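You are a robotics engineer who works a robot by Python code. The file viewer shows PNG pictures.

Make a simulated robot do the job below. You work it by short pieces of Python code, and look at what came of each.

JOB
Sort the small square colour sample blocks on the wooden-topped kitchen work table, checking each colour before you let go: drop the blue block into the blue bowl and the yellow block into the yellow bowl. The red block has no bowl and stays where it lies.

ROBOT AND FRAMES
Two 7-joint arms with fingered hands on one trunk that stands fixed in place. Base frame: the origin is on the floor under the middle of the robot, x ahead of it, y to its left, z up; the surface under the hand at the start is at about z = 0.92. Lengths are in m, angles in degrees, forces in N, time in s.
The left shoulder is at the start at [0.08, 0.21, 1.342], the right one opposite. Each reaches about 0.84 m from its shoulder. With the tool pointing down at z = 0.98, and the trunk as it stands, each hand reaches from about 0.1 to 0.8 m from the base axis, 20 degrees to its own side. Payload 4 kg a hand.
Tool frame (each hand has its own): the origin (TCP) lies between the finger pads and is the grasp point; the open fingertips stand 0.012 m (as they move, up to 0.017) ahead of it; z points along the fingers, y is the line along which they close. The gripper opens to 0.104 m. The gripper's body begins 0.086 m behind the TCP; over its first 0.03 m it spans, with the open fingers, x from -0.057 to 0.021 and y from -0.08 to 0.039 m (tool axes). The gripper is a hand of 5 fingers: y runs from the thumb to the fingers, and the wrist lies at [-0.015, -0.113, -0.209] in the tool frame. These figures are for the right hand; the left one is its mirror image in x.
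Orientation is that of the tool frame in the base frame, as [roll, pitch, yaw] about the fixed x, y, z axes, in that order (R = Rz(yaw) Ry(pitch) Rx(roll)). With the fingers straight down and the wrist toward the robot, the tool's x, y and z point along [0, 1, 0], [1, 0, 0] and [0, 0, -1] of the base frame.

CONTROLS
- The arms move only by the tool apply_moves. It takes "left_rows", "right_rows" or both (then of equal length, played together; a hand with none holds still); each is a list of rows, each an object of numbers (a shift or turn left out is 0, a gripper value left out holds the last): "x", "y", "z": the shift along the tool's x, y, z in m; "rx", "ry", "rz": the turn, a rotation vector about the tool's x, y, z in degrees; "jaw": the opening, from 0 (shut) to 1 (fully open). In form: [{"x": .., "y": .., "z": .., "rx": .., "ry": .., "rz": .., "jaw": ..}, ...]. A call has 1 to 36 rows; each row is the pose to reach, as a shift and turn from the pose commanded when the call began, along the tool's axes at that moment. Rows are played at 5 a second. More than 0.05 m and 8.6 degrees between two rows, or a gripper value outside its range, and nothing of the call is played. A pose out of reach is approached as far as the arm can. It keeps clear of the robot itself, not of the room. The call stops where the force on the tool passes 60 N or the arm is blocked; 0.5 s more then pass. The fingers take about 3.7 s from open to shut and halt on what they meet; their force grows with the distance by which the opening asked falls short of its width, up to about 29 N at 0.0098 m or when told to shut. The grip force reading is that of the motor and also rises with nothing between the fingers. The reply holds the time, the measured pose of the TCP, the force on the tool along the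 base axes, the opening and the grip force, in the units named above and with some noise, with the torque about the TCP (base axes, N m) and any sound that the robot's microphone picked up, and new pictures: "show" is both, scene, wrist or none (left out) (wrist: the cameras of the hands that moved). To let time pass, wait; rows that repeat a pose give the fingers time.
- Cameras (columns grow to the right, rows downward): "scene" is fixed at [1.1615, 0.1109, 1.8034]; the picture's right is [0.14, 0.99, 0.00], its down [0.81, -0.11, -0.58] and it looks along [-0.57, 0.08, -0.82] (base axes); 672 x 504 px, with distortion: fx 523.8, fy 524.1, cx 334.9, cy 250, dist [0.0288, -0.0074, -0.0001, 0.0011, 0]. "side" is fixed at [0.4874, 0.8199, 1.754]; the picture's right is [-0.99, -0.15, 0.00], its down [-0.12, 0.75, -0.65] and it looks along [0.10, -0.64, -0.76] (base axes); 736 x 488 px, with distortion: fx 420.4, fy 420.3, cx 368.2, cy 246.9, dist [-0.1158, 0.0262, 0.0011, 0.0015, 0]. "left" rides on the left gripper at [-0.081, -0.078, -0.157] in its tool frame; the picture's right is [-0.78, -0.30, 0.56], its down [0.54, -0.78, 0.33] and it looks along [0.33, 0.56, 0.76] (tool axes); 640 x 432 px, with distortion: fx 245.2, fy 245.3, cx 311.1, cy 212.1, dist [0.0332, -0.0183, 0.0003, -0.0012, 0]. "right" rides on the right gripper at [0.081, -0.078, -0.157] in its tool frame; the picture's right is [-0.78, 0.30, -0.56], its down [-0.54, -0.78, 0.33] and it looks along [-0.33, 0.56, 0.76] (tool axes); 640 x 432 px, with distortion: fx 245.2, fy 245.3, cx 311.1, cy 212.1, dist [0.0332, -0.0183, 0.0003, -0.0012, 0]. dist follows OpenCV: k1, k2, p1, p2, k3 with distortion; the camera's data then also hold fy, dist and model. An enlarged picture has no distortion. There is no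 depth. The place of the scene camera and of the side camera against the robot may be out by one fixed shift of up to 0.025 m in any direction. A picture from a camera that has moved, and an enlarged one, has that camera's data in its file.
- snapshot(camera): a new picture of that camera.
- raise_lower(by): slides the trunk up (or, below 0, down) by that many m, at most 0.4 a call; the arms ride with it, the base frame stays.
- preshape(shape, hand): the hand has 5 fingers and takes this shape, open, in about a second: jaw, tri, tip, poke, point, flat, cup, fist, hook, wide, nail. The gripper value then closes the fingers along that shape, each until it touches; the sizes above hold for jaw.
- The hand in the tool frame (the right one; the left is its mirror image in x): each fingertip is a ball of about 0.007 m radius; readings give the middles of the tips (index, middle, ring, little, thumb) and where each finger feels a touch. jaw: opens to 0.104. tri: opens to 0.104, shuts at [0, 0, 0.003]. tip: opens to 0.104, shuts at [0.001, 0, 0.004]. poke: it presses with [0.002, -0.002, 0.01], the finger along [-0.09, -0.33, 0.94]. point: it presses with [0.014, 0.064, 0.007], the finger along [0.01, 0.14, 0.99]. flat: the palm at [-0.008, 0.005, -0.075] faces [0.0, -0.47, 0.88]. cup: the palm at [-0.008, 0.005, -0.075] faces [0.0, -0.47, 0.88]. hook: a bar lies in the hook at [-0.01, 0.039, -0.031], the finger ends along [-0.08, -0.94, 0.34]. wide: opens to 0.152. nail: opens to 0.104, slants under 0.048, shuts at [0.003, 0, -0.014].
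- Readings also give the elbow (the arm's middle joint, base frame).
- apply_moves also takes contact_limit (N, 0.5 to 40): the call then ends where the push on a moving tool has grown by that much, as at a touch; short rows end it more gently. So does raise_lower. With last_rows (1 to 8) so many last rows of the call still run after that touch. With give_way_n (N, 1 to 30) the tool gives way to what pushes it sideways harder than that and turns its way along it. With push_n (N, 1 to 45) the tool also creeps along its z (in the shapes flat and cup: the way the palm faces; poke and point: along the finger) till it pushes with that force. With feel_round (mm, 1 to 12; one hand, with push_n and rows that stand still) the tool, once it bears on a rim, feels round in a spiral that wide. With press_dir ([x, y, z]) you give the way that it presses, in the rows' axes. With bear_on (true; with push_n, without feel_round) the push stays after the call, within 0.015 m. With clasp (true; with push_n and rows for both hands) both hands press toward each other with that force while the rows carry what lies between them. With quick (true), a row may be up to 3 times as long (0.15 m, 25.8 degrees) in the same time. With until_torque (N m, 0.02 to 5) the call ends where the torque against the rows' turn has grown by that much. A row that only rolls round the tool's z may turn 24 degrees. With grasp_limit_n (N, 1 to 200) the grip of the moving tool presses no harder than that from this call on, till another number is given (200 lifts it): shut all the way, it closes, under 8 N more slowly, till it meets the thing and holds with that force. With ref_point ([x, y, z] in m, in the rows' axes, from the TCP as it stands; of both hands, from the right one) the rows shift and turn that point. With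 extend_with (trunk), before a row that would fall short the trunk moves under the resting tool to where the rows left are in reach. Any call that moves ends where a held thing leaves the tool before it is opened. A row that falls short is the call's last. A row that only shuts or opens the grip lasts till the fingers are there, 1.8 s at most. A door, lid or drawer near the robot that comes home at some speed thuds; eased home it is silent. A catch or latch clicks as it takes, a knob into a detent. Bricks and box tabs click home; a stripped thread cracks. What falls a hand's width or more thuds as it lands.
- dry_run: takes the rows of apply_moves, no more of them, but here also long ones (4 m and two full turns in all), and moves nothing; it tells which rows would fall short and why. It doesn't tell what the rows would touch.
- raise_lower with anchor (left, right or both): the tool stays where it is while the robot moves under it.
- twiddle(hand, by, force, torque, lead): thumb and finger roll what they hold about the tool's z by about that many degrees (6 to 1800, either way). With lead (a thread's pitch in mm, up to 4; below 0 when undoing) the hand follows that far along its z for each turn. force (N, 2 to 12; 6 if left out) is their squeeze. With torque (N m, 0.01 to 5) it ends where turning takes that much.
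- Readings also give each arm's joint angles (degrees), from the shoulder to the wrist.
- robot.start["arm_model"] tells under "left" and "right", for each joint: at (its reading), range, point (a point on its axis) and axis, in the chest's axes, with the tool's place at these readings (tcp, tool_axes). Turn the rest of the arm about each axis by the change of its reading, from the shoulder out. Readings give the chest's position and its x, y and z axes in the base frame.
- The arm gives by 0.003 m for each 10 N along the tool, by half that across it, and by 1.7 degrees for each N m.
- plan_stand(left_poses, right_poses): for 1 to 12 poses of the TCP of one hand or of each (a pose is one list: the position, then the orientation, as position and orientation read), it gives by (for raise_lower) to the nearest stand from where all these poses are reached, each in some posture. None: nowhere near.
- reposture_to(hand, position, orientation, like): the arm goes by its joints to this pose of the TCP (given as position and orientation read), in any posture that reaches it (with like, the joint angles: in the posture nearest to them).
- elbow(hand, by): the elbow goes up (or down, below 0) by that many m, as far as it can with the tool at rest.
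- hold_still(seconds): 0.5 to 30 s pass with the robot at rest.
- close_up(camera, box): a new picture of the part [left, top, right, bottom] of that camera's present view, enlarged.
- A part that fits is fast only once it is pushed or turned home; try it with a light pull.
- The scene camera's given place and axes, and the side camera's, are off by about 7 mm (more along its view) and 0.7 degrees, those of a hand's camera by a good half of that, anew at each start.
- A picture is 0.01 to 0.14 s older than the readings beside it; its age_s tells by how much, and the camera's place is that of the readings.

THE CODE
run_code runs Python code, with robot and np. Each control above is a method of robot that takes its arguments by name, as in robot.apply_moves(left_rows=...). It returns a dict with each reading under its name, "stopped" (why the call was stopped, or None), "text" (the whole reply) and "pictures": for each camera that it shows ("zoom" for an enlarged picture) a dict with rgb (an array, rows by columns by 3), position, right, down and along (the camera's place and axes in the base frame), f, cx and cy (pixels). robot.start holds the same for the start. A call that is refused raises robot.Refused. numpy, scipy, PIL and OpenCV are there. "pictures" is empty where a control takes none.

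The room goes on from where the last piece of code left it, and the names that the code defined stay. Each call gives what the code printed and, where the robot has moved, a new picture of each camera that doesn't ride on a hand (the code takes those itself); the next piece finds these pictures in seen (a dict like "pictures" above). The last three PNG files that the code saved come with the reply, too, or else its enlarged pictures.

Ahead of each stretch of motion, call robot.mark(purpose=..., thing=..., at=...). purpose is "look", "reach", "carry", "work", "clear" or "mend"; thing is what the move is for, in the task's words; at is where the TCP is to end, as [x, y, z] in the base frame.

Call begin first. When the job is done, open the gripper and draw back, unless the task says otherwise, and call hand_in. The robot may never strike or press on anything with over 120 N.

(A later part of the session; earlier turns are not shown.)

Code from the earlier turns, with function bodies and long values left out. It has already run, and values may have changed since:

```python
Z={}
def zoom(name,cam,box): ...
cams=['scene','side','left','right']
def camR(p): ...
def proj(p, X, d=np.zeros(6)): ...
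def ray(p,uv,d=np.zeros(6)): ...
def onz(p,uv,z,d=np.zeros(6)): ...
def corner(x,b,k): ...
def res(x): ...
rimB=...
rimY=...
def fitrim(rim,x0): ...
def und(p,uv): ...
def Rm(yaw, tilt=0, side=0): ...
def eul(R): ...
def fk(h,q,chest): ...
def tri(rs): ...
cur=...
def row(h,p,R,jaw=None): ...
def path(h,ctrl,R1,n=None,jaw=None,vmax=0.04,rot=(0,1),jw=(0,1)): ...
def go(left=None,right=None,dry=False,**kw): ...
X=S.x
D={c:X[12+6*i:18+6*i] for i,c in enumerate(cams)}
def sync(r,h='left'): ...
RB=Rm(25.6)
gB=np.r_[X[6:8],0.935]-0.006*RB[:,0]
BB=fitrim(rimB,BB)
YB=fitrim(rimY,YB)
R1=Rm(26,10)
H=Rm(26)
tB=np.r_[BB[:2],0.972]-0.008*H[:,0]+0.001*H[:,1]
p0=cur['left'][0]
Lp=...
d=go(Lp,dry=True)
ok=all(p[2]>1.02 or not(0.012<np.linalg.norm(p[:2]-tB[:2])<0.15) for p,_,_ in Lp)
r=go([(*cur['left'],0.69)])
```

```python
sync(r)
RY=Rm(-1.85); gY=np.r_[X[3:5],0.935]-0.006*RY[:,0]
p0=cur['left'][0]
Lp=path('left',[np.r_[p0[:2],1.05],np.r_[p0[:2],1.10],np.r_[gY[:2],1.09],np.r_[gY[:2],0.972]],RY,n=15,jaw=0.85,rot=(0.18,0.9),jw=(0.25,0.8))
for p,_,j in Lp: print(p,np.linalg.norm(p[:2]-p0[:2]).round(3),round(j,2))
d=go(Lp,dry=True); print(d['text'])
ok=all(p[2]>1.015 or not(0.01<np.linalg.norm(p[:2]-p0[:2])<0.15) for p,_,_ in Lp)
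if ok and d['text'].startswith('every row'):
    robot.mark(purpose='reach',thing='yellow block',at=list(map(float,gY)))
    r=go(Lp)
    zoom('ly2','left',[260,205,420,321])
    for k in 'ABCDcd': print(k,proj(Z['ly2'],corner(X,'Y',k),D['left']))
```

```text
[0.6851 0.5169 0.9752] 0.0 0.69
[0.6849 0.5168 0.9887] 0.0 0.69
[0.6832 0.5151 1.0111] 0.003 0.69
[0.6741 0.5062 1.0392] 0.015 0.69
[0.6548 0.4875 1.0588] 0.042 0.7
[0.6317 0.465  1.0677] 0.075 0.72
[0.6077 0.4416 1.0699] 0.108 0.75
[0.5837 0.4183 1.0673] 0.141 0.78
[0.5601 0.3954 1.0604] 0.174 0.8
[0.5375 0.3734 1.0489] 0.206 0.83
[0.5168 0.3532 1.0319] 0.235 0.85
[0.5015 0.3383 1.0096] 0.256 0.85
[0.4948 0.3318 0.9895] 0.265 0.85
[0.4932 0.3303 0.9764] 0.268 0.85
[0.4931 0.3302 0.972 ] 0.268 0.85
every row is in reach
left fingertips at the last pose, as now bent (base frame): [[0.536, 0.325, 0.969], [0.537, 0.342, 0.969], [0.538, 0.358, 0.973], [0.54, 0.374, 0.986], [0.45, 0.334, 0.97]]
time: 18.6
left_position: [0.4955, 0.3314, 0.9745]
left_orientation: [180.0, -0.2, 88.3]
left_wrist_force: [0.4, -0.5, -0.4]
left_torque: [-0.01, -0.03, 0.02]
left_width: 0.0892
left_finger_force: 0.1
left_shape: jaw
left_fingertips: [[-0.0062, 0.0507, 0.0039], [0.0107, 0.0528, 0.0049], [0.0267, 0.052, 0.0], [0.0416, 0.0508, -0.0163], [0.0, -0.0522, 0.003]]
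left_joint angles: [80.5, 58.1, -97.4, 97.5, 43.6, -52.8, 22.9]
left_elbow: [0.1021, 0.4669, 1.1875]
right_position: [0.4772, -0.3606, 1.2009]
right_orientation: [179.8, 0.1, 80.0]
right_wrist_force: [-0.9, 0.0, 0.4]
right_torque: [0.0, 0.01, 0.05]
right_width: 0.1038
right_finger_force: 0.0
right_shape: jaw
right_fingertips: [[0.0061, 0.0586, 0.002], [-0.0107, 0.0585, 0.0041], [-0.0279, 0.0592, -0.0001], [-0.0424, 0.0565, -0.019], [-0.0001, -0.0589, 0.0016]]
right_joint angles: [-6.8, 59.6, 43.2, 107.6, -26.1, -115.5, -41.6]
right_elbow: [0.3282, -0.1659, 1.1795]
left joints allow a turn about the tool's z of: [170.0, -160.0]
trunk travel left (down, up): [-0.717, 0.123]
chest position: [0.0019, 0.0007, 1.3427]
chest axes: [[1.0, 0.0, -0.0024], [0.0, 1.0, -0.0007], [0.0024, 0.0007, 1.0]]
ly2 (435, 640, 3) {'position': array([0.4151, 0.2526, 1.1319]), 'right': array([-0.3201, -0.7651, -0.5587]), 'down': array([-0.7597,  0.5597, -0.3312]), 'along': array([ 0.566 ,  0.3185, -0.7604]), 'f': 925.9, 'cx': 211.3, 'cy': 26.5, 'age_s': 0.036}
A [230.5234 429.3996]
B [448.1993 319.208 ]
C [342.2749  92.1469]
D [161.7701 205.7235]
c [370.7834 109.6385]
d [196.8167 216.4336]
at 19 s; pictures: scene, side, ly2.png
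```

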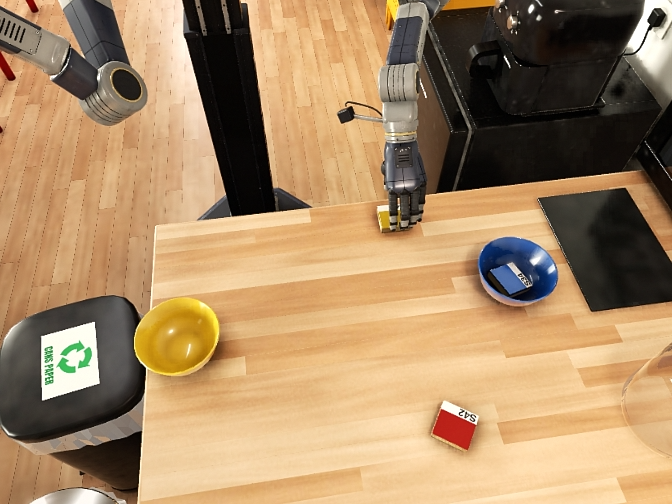

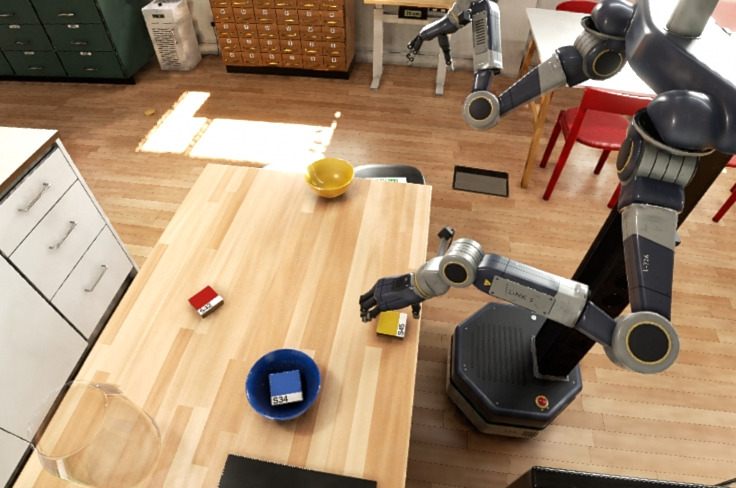

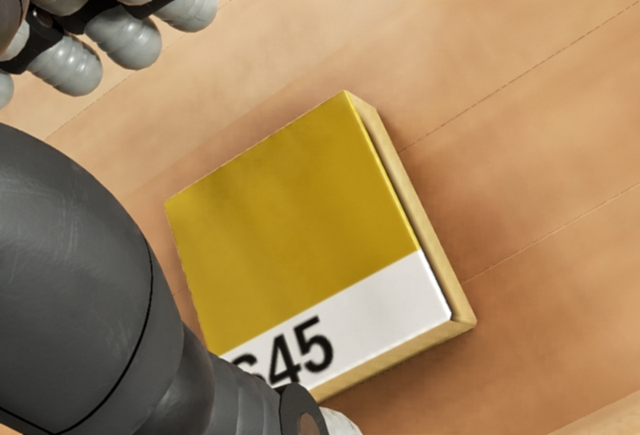

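```python
sync(r)
r=go(path('left',[gY+[0,0,.02],gY],RY,n=4),contact_limit=5)
if not r['stopped']:
    r=go([(*cur['left'],0.4)],grasp_limit_n=12)
zoom('a','left',[230,150,420,320]); zoom('b','side',[340,280,450,355])
```

```text
time: 21.3
left_position: [0.4923, 0.3305, 0.9327]
left_orientation: [180.0, -0.2, 88.3]
left_wrist_force: [-0.7, 0.2, -0.6]
left_torque: [0.02, -0.01, 0.03]
left_width: 0.0892
left_finger_force: 0.0
left_shape: jaw
left_fingertips: [[-0.0062, 0.0507, 0.0039], [0.0107, 0.0528, 0.0049], [0.0267, 0.052, 0.0], [0.0416, 0.0508, -0.0163], [0.0, -0.0522, 0.003]]
left_joint angles: [81.7, 53.4, -100.9, 93.3, 39.5, -47.9, 21.4]
left_elbow: [0.0967, 0.4534, 1.1672]
right_position: [0.4772, -0.3607, 1.2009]
right_orientation: [179.8, 0.1, 80.0]
right_wrist_force: [-1.1, 0.5, -0.7]
right_torque: [0.05, -0.01, 0.0]
right_width: 0.1038
right_finger_force: 0.1
right_shape: jaw
right_fingertips: [[0.0061, 0.0586, 0.002], [-0.0107, 0.0585, 0.0041], [-0.0279, 0.0592, -0.0001], [-0.0424, 0.0565, -0.019], [-0.0001, -0.0589, 0.0016]]
right_joint angles: [-6.8, 59.6, 43.2, 107.6, -26.1, -115.5, -41.6]
right_elbow: [0.3282, -0.1659, 1.1795]
left joints allow a turn about the tool's z of: [170.0, -160.0]
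trunk travel left (down, up): [-0.717, 0.123]
chest position: [0.0018, 0.0006, 1.3427]
chest axes: [[1.0, 0.0, -0.0024], [0.0, 1.0, -0.0006], [0.0024, 0.0006, 1.0]]
time: 22.8
left_position: [0.4924, 0.3305, 0.9326]
left_orientation: [180.0, -0.2, 88.3]
left_wrist_force: [-0.2, -0.2, -0.4]
left_mean force: [-0.31, 0.17, -0.09]
left_torque: [0.0, 0.01, 0.0]
left_width: 0.0537
left_finger_force: 12.0
left_shape: jaw
left_fingertips: [[-0.0062, 0.0347, 0.0041], [0.0106, 0.0331, 0.0036], [0.0283, 0.034, 0.0004], [0.043, 0.0301, -0.0113], [-0.0002, -0.0361, 0.003]]
left_touch: [[-0.0061, 0.0289, 0.0042], [0.0108, 0.0282, 0.0041], [0.0281, 0.028, 0.0006], -, [-0.0004, -0.0308, 0.0029]]
left_joint angles: [81.7, 53.4, -100.9, 93.3, 39.5, -47.9, 21.4]
left_elbow: [0.0967, 0.4534, 1.1672]
right_position: [0.4772, -0.3607, 1.2009]
right_orientation: [179.8, 0.1, 80.0]
right_wrist_force: [0.1, -0.5, -1.5]
right_mean force: [0.12, 0.1, -0.14]
right_torque: [0.03, 0.0, 0.03]
right_width: 0.1038
right_finger_force: 0.0
right_shape: jaw
right_fingertips: [[0.0061, 0.0586, 0.002], [-0.0107, 0.0585, 0.0041], [-0.0279, 0.0592, -0.0001], [-0.0424, 0.0565, -0.019], [-0.0001, -0.0589, 0.0016]]
right_joint angles: [-6.8, 59.6, 43.2, 107.6, -26.1, -115.5, -41.6]
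right_elbow: [0.3282, -0.1659, 1.1795]
left joints allow a turn about the tool's z of: [170.0, -160.0]
trunk travel left (down, up): [-0.717, 0.123]
chest position: [0.0018, 0.0006, 1.3427]
chest axes: [[1.0, 0.0, -0.0024], [0.0, 1.0, -0.0006], [0.0024, 0.0006, 1.0]]
a (435, 640, 3) {'position': array([0.4114, 0.2534, 1.089 ]), 'right': array([-0.3194, -0.7652, -0.559 ]), 'down': array([-0.7597,  0.5593, -0.3316]), 'along': array([ 0.5664,  0.3188, -0.7599]), 'f': 630.9, 'cx': 284.2, 'cy': 159.3, 'age_s': 0.043}
b (486, 736, 3) {'position': array([0.4874, 0.8199, 1.754 ]), 'right': array([-0.9882, -0.1534,  0.    ]), 'down': array([-0.1167,  0.7517, -0.6491]), 'along': array([ 0.0996, -0.6414, -0.7607]), 'f': 2686.9, 'cx': 194.9, 'cy': -211.8, 'age_s': 0.111}
at 23 s; pictures: scene, side, a.png, b.png
```

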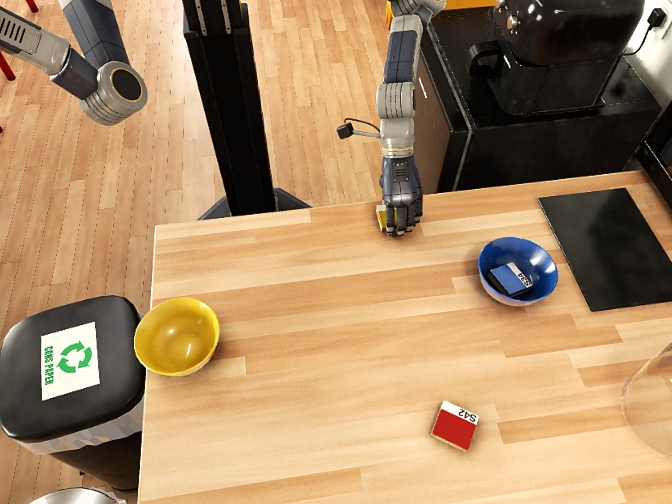

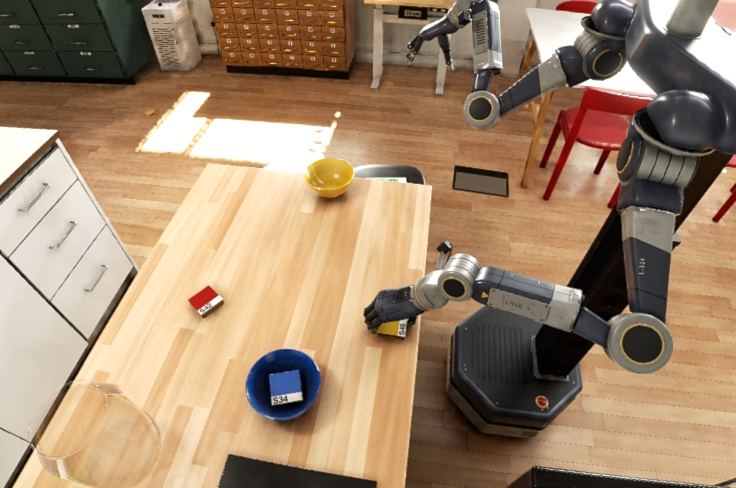

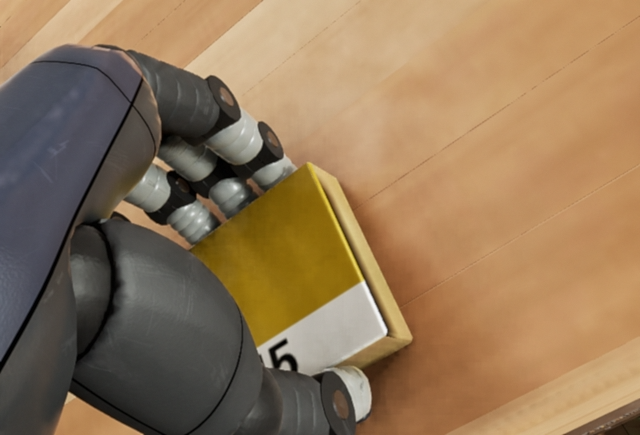

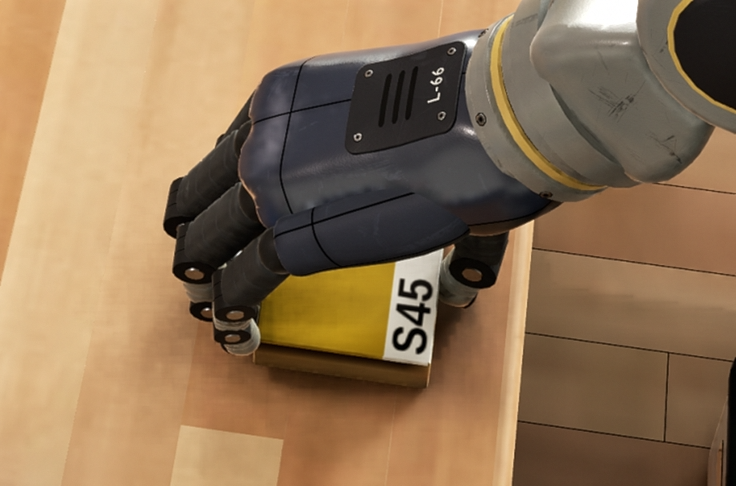

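```python
sync(r)
R1=Rm(-25,18); H=Rm(-25)
tY=np.r_[YB[:2],0.978]-0.007*H[:,0]+0.005*H[:,1]
p0=cur['left'][0]
Lp=path('left',[np.r_[p0[:2],1.06],np.r_[(p0[:2]+tY[:2])/2,1.08],np.r_[tY[:2],1.12],np.r_[tY[:2],1.08],tY],R1,n=22,rot=(0.12,0.8))
for p,_,_ in Lp: print(p,np.linalg.norm(p[:2]-tY[:2]).round(3))
d=go(Lp,dry=True); print(d['text'])
ok=all(p[2]>1.025 or not(0.012<np.linalg.norm(p[:2]-tY[:2])<0.15) for p,_,_ in Lp)
if ok and d['text'].startswith('every row'):
    robot.mark(purpose='carry',thing='yellow block',at=list(map(float,tY)))
    r=go(Lp)
    zoom('a','left',[200,130,460,350]); zoom('b','side',[280,125,400,210]); zoom('c','scene',[110,270,250,385])
```

```text
[0.4924 0.3304 0.9361] 0.493
[0.493  0.3294 0.9465] 0.492
[0.4954 0.325  0.9629] 0.486
[0.5016 0.3138 0.9832] 0.474
[0.5126 0.2938 1.004 ] 0.451
[0.5278 0.266  1.0229] 0.419
[0.5445 0.2357 1.0377] 0.385
[0.5617 0.2044 1.0495] 0.349
[0.5792 0.1725 1.0592] 0.312
[0.5969 0.1402 1.0671] 0.276
[0.6148 0.1077 1.0736] 0.239
[0.6327 0.075  1.0786] 0.201
[0.6508 0.0421 1.082 ] 0.164
[0.6689 0.0091 1.0834] 0.126
[ 0.687  -0.0239  1.082 ] 0.088
[ 0.7048 -0.0563  1.0754] 0.051
[ 0.7203 -0.0844  1.0582] 0.019
[ 0.7276 -0.0977  1.032 ] 0.004
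[ 0.7293 -0.1009  1.0084] 0.001
[ 0.7296 -0.1014  0.9914] 0.0
[ 0.7296 -0.1014  0.9813] 0.0
[ 0.7296 -0.1014  0.978 ] 0.0
every row is in reach
left fingertips at the last pose, as now bent (base frame): [[0.756, -0.121, 0.985], [0.762, -0.105, 0.985], [0.769, -0.089, 0.989], [0.769, -0.073, 0.999], [0.698, -0.087, 0.964]]
time: 28.4
left_position: [0.727, -0.101, 0.9781]
left_orientation: [162.1, -0.2, 64.8]
left_wrist_force: [-0.6, -0.3, -1.0]
left_torque: [0.02, 0.02, 0.02]
left_width: 0.0524
left_finger_force: 12.7
left_shape: jaw
left_fingertips: [[-0.0072, 0.0333, 0.0036], [0.0106, 0.0331, 0.0036], [0.0281, 0.0318, 0.0003], [0.0429, 0.0282, -0.012], [0.0004, -0.037, 0.0038]]
left_touch: [[-0.007, 0.0284, 0.0042], [0.0112, 0.0279, 0.0041], [0.0271, 0.0276, -0.0005], -, [0.0002, -0.0322, 0.0031]]
left_joint angles: [-11.6, 66.3, -75.2, 24.7, 41.3, -22.0, 30.2]
left_elbow: [0.3548, 0.1739, 1.218]
right_position: [0.477, -0.3618, 1.1998]
right_orientation: [179.8, 0.0, 80.0]
right_wrist_force: [-0.2, 0.1, -0.7]
right_torque: [-0.03, 0.03, -0.01]
right_width: 0.1038
right_finger_force: 0.1
right_shape: jaw
right_fingertips: [[0.0061, 0.0586, 0.002], [-0.0107, 0.0585, 0.0041], [-0.0279, 0.0592, -0.0001], [-0.0424, 0.0565, -0.019], [-0.0001, -0.0589, 0.0016]]
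right_joint angles: [-6.8, 59.5, 43.2, 107.9, -26.0, -115.7, -41.7]
right_elbow: [0.3282, -0.1659, 1.1795]
left joints allow a turn about the tool's z of: [0.0, -40.0]
trunk travel left (down, up): [-0.717, 0.123]
chest position: [0.0037, -0.0014, 1.3425]
chest axes: [[1.0, 0.0, -0.0034], [0.0, 1.0, 0.0006], [0.0034, -0.0006, 1.0]]
a (435, 640, 3) {'position': array([ 0.5815, -0.122 ,  1.1037]), 'right': array([-0.4312, -0.6534, -0.6223]), 'down': array([-0.3494,  0.7568, -0.5525]), 'along': array([ 0.8318, -0.0209, -0.5546]), 'f': 488.6, 'cx': 282.5, 'cy': 162.9, 'age_s': 0.03}
b (486, 736, 3) {'position': array([0.4874, 0.8199, 1.754 ]), 'right': array([-0.9882, -0.1534,  0.    ]), 'down': array([-0.1167,  0.7517, -0.6491]), 'along': array([ 0.0996, -0.6414, -0.7607]), 'f': 2348.2, 'cx': 529.0, 'cy': 692.6, 'age_s': 0.098}
c (506, 672, 3) {'position': array([1.1615, 0.1109, 1.8034]), 'right': array([0.1397, 0.9902, 0.    ]), 'down': array([ 0.8099, -0.1143, -0.5753]), 'along': array([-0.5696,  0.0804, -0.818 ]), 'f': 2309.8, 'cx': 1016.9, 'cy': -88.1, 'age_s': 0.09}
at 28 s; pictures: scene, side, a.png, b.png, c.png
```

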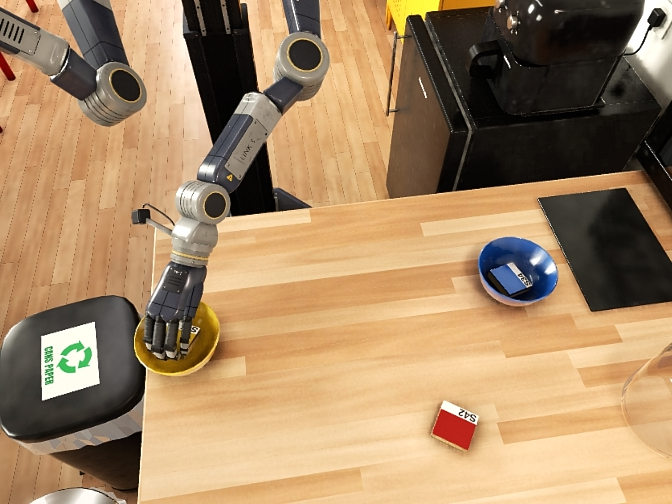

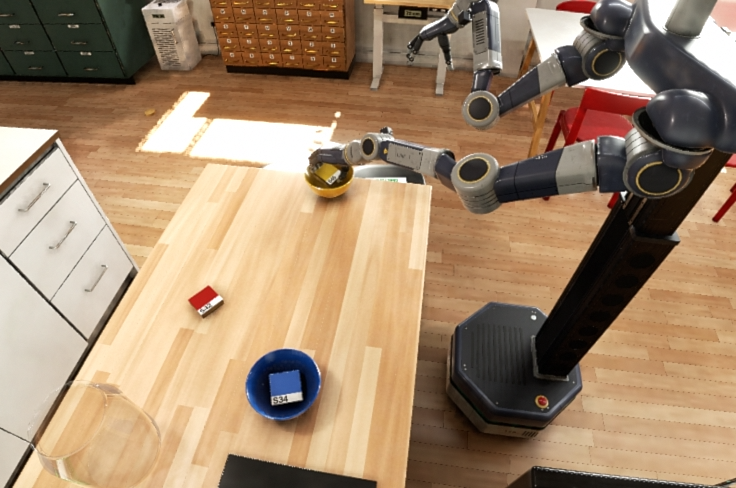

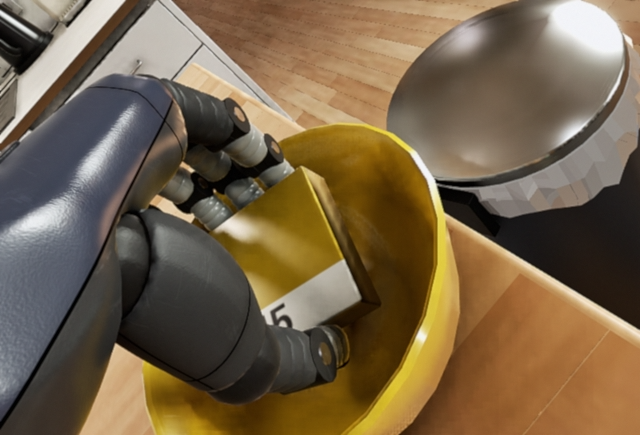

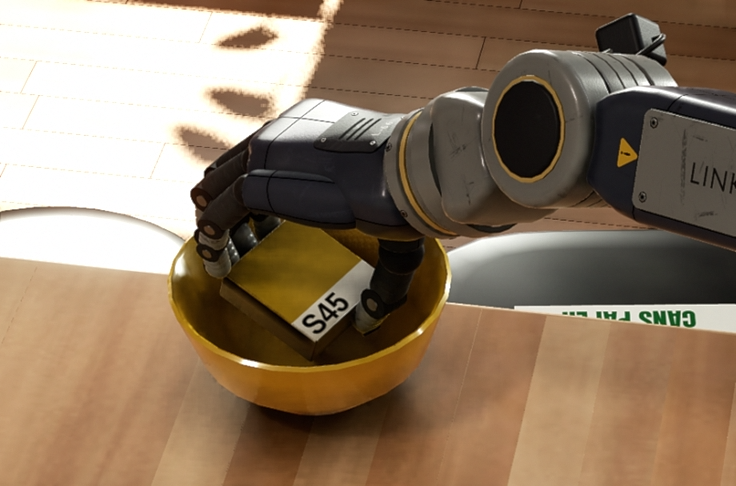

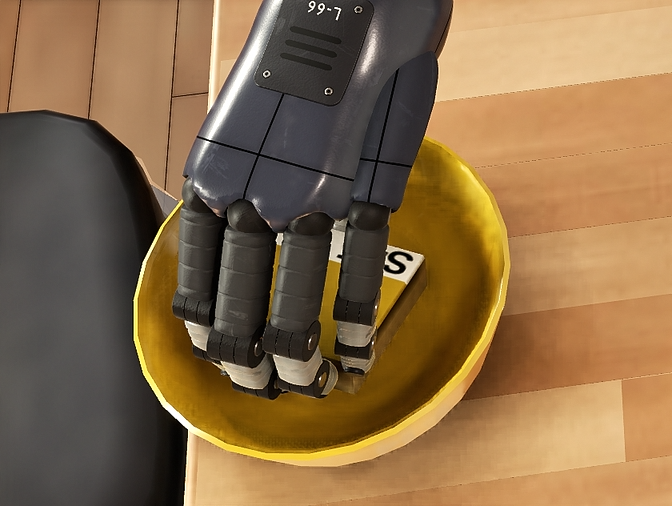

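```python
sync(r)
robot.mark(purpose='clear',thing='yellow block',at=list(map(float,cur['left'][0])))
r=go([(*cur['left'],0.69)])
zoom('a','left',[200,130,460,350]); zoom('b','side',[280,125,400,210])
```

```text
time: 29.7
left_position: [0.7269, -0.1006, 0.9777]
left_orientation: [162.1, -0.2, 64.8]
left_wrist_force: [-0.2, -0.1, 0.2]
left_mean force: [-0.02, 0.12, 0.14]
left_torque: [-0.03, -0.02, 0.05]
left_width: 0.0731
left_finger_force: 0.0
left_shape: jaw
left_fingertips: [[-0.0054, 0.0431, 0.0032], [0.0114, 0.0425, 0.0041], [0.0281, 0.0429, 0.0005], [0.0428, 0.0454, -0.0129], [-0.0005, -0.0438, 0.0035]]
left_joint angles: [-11.5, 66.2, -75.2, 24.8, 41.2, -22.0, 30.2]
left_elbow: [0.3484, 0.1727, 1.2158]
right_position: [0.477, -0.362, 1.1998]
right_orientation: [179.8, 0.0, 80.0]
right_wrist_force: [0.2, 1.1, 0.7]
right_mean force: [0.27, -0.12, 0.14]
right_torque: [-0.01, -0.02, 0.0]
right_width: 0.1038
right_finger_force: 0.0
right_shape: jaw
right_fingertips: [[0.0061, 0.0586, 0.002], [-0.0107, 0.0585, 0.0041], [-0.0279, 0.0592, -0.0001], [-0.0424, 0.0565, -0.019], [-0.0001, -0.0589, 0.0016]]
right_joint angles: [-6.8, 59.5, 43.2, 107.9, -26.0, -115.7, -41.7]
right_elbow: [0.3282, -0.1659, 1.1795]
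left joints allow a turn about the tool's z of: [0.0, -40.0]
trunk travel left (down, up): [-0.717, 0.123]
chest position: [0.0037, -0.0015, 1.3425]
chest axes: [[1.0, 0.0, -0.0033], [0.0, 1.0, 0.0007], [0.0033, -0.0007, 1.0]]
a (435, 640, 3) {'position': array([ 0.5814, -0.1216,  1.1032]), 'right': array([-0.431 , -0.6536, -0.6222]), 'down': array([-0.3497,  0.7566, -0.5525]), 'along': array([ 0.8318, -0.0206, -0.5546]), 'f': 488.6, 'cx': 282.5, 'cy': 162.9, 'age_s': 0.024}
b (486, 736, 3) {'position': array([0.4874, 0.8199, 1.754 ]), 'right': array([-0.9882, -0.1534,  0.    ]), 'down': array([-0.1167,  0.7517, -0.6491]), 'along': array([ 0.0996, -0.6414, -0.7607]), 'f': 2348.2, 'cx': 529.0, 'cy': 692.6, 'age_s': 0.06}
at 30 s; pictures: scene, side, a.png, b.png
```

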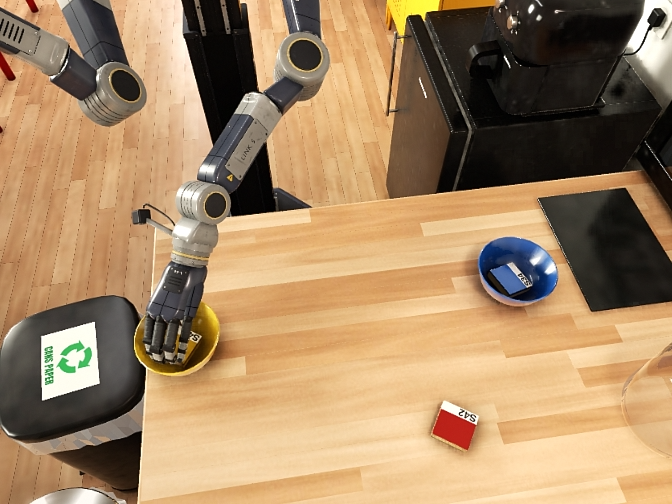

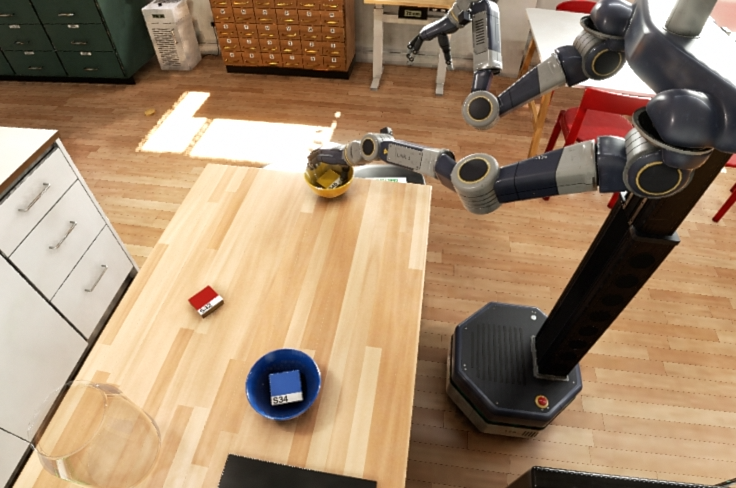

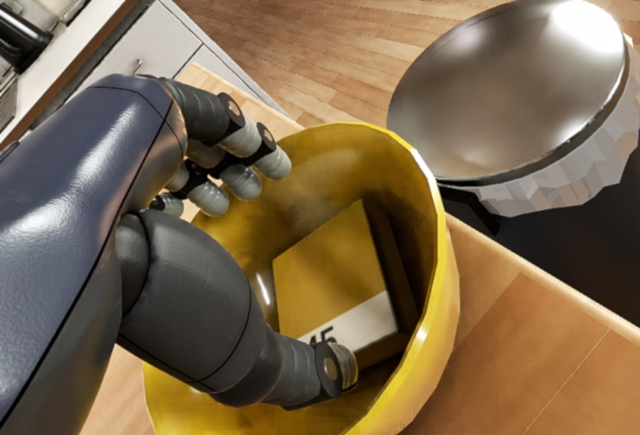

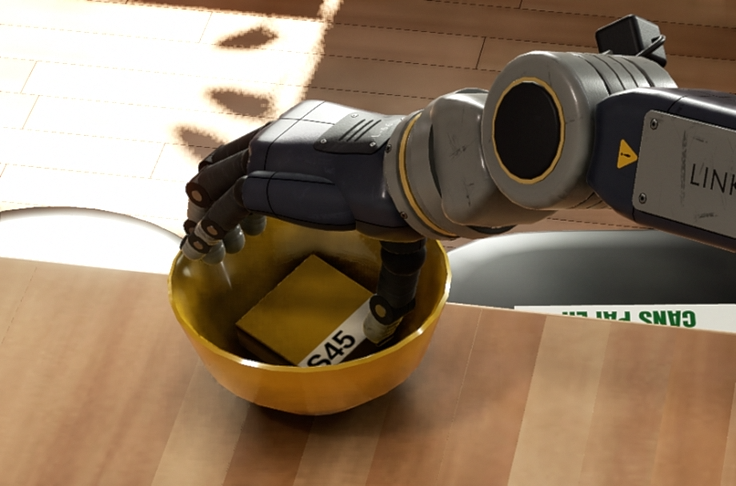

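```python
sync(r)
p0=cur['left'][0]; pe=np.array([0.58,0.10,1.13])
Lp=path('left',[np.r_[p0[:2],1.06],np.r_[p0[:2],1.11],pe],Rm(-12,8),n=12,jaw=1.0,rot=(0.22,1),jw=(0.25,0.9))
for p,_,j in Lp: print(p,np.linalg.norm(p[:2]-p0[:2]).round(3),round(j,2))
d=go(Lp,dry=True); print(d['text'])
ok=all(p[2]>1.025 or not(0.008<np.linalg.norm(p[:2]-p0[:2])<0.15) for p,_,_ in Lp)
if ok and d['text'].startswith('every row'):
    robot.mark(purpose='clear',thing='yellow block',at=list(map(float,pe)))
    r=go(Lp)
    zoom('a','scene',[462,229,574,313]);zoom('b','scene',[120,293,236,380]);zoom('c','scene',[410,392,500,460])
```

```text
[ 0.7269 -0.1006  0.984 ] 0.0 0.69
[ 0.7267 -0.1004  1.0028] 0.0 0.69
[ 0.7246 -0.0974  1.0336] 0.004 0.69
[ 0.7149 -0.0843  1.0667] 0.02 0.7
[ 0.6976 -0.0606  1.0893] 0.05 0.76
[ 0.6773 -0.0329  1.1034] 0.084 0.81
[ 0.656  -0.0038  1.1128] 0.12 0.86
[0.6344 0.0257 1.1196] 0.157 0.92
[0.6126 0.0555 1.1246] 0.193 0.97
[0.5945 0.0803 1.1279] 0.224 1.0
[0.5836 0.0951 1.1295] 0.243 1.0
[0.58 0.1  1.13] 0.249 1.0
every row is in reach
left fingertips at the last pose, as now bent (base frame): [[0.622, 0.085, 1.133], [0.626, 0.102, 1.133], [0.629, 0.118, 1.137], [0.632, 0.133, 1.15], [0.539, 0.109, 1.122]]
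time: 33.1
left_position: [0.5819, 0.0992, 1.1304]
left_orientation: [172.2, 0.0, 78.1]
left_wrist_force: [-0.6, 0.2, -0.7]
left_torque: [-0.01, -0.03, 0.0]
left_width: 0.1039
left_finger_force: 0.0
left_shape: jaw
left_fingertips: [[-0.0059, 0.0589, 0.0032], [0.012, 0.0589, 0.0045], [0.0277, 0.0598, 0.0005], [0.0429, 0.0571, -0.0182], [-0.0001, -0.0587, 0.002]]
left_joint angles: [36.2, 71.8, -77.1, 96.5, 41.5, -71.5, 45.3]
left_elbow: [0.2979, 0.3899, 1.2396]
right_position: [0.4774, -0.3622, 1.2006]
right_orientation: [179.8, 0.1, 80.0]
right_wrist_force: [0.6, 0.3, -0.6]
right_torque: [0.02, 0.01, 0.0]
right_width: 0.1038
right_finger_force: 0.0
right_shape: jaw
right_fingertips: [[0.0061, 0.0586, 0.002], [-0.0107, 0.0585, 0.0041], [-0.0279, 0.0592, -0.0001], [-0.0424, 0.0565, -0.019], [-0.0001, -0.0589, 0.0016]]
right_joint angles: [-6.7, 59.8, 43.1, 107.7, -26.2, -115.8, -41.7]
right_elbow: [0.3274, -0.1672, 1.179]
left joints allow a turn about the tool's z of: [150.0, -160.0]
trunk travel left (down, up): [-0.717, 0.123]
chest position: [0.0034, 0.0005, 1.3422]
chest axes: [[1.0, 0.0, -0.0029], [0.0, 1.0, -0.0001], [0.0029, 0.0001, 1.0]]
a (506, 672, 3) {'position': array([1.1615, 0.1109, 1.8034]), 'right': array([0.1397, 0.9902, 0.    ]), 'down': array([ 0.8099, -0.1143, -0.5753]), 'along': array([-0.5696,  0.0804, -0.818 ]), 'f': 3163.0, 'cx': -763.6, 'cy': 126.1, 'age_s': 0.104}
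b (506, 672, 3) {'position': array([1.1615, 0.1109, 1.8034]), 'right': array([0.1397, 0.9902, 0.    ]), 'down': array([ 0.8099, -0.1143, -0.5753]), 'along': array([-0.5696,  0.0804, -0.818 ]), 'f': 3048.7, 'cx': 1246.5, 'cy': -249.1, 'age_s': 0.104}
c (506, 672, 3) {'position': array([1.1615, 0.1109, 1.8034]), 'right': array([0.1397, 0.9902, 0.    ]), 'down': array([ 0.8099, -0.1143, -0.5753]), 'along': array([-0.5696,  0.0804, -0.818 ]), 'f': 3916.3, 'cx': -556.4, 'cy': -1055.6, 'age_s': 0.104}
at 33 s; pictures: scene, side, a.png, b.png, c.png
```

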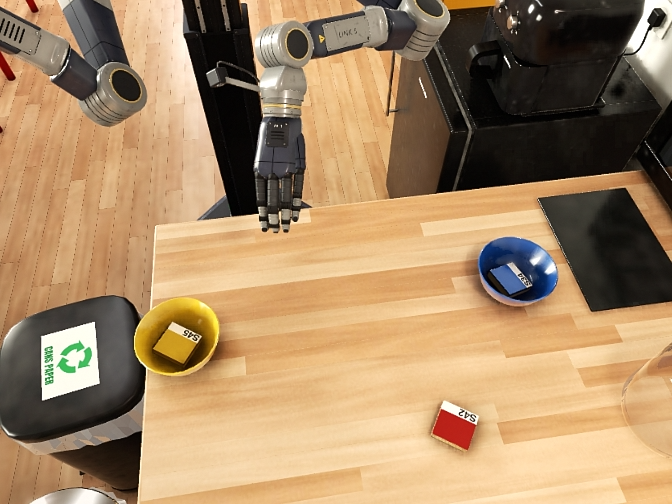

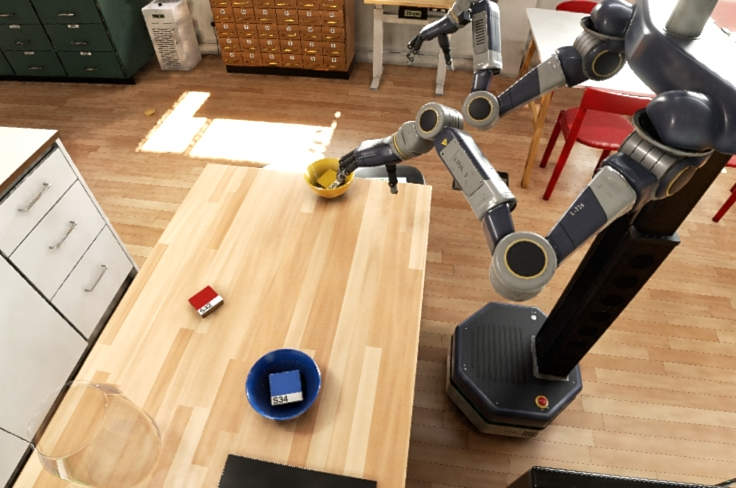

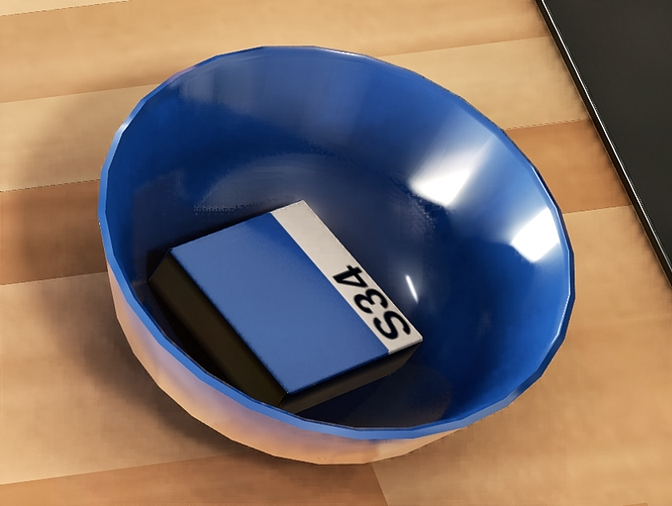

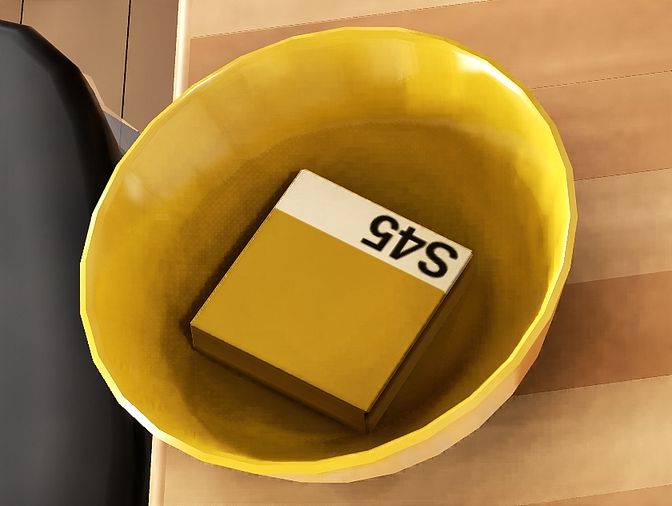

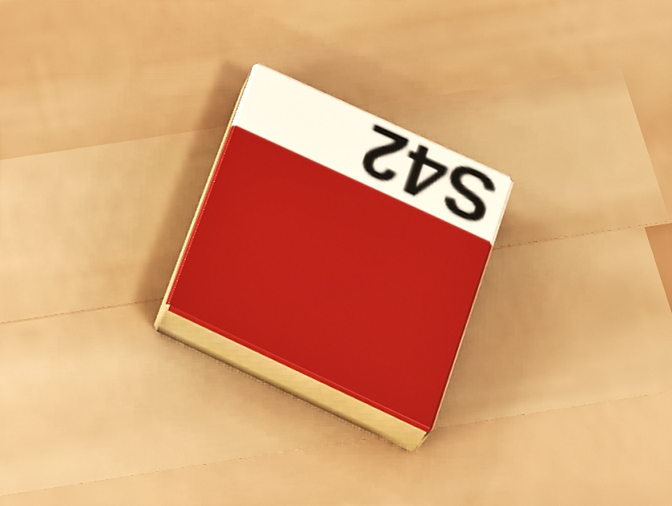

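Request:
hand_in()

```text
Handed in.
```

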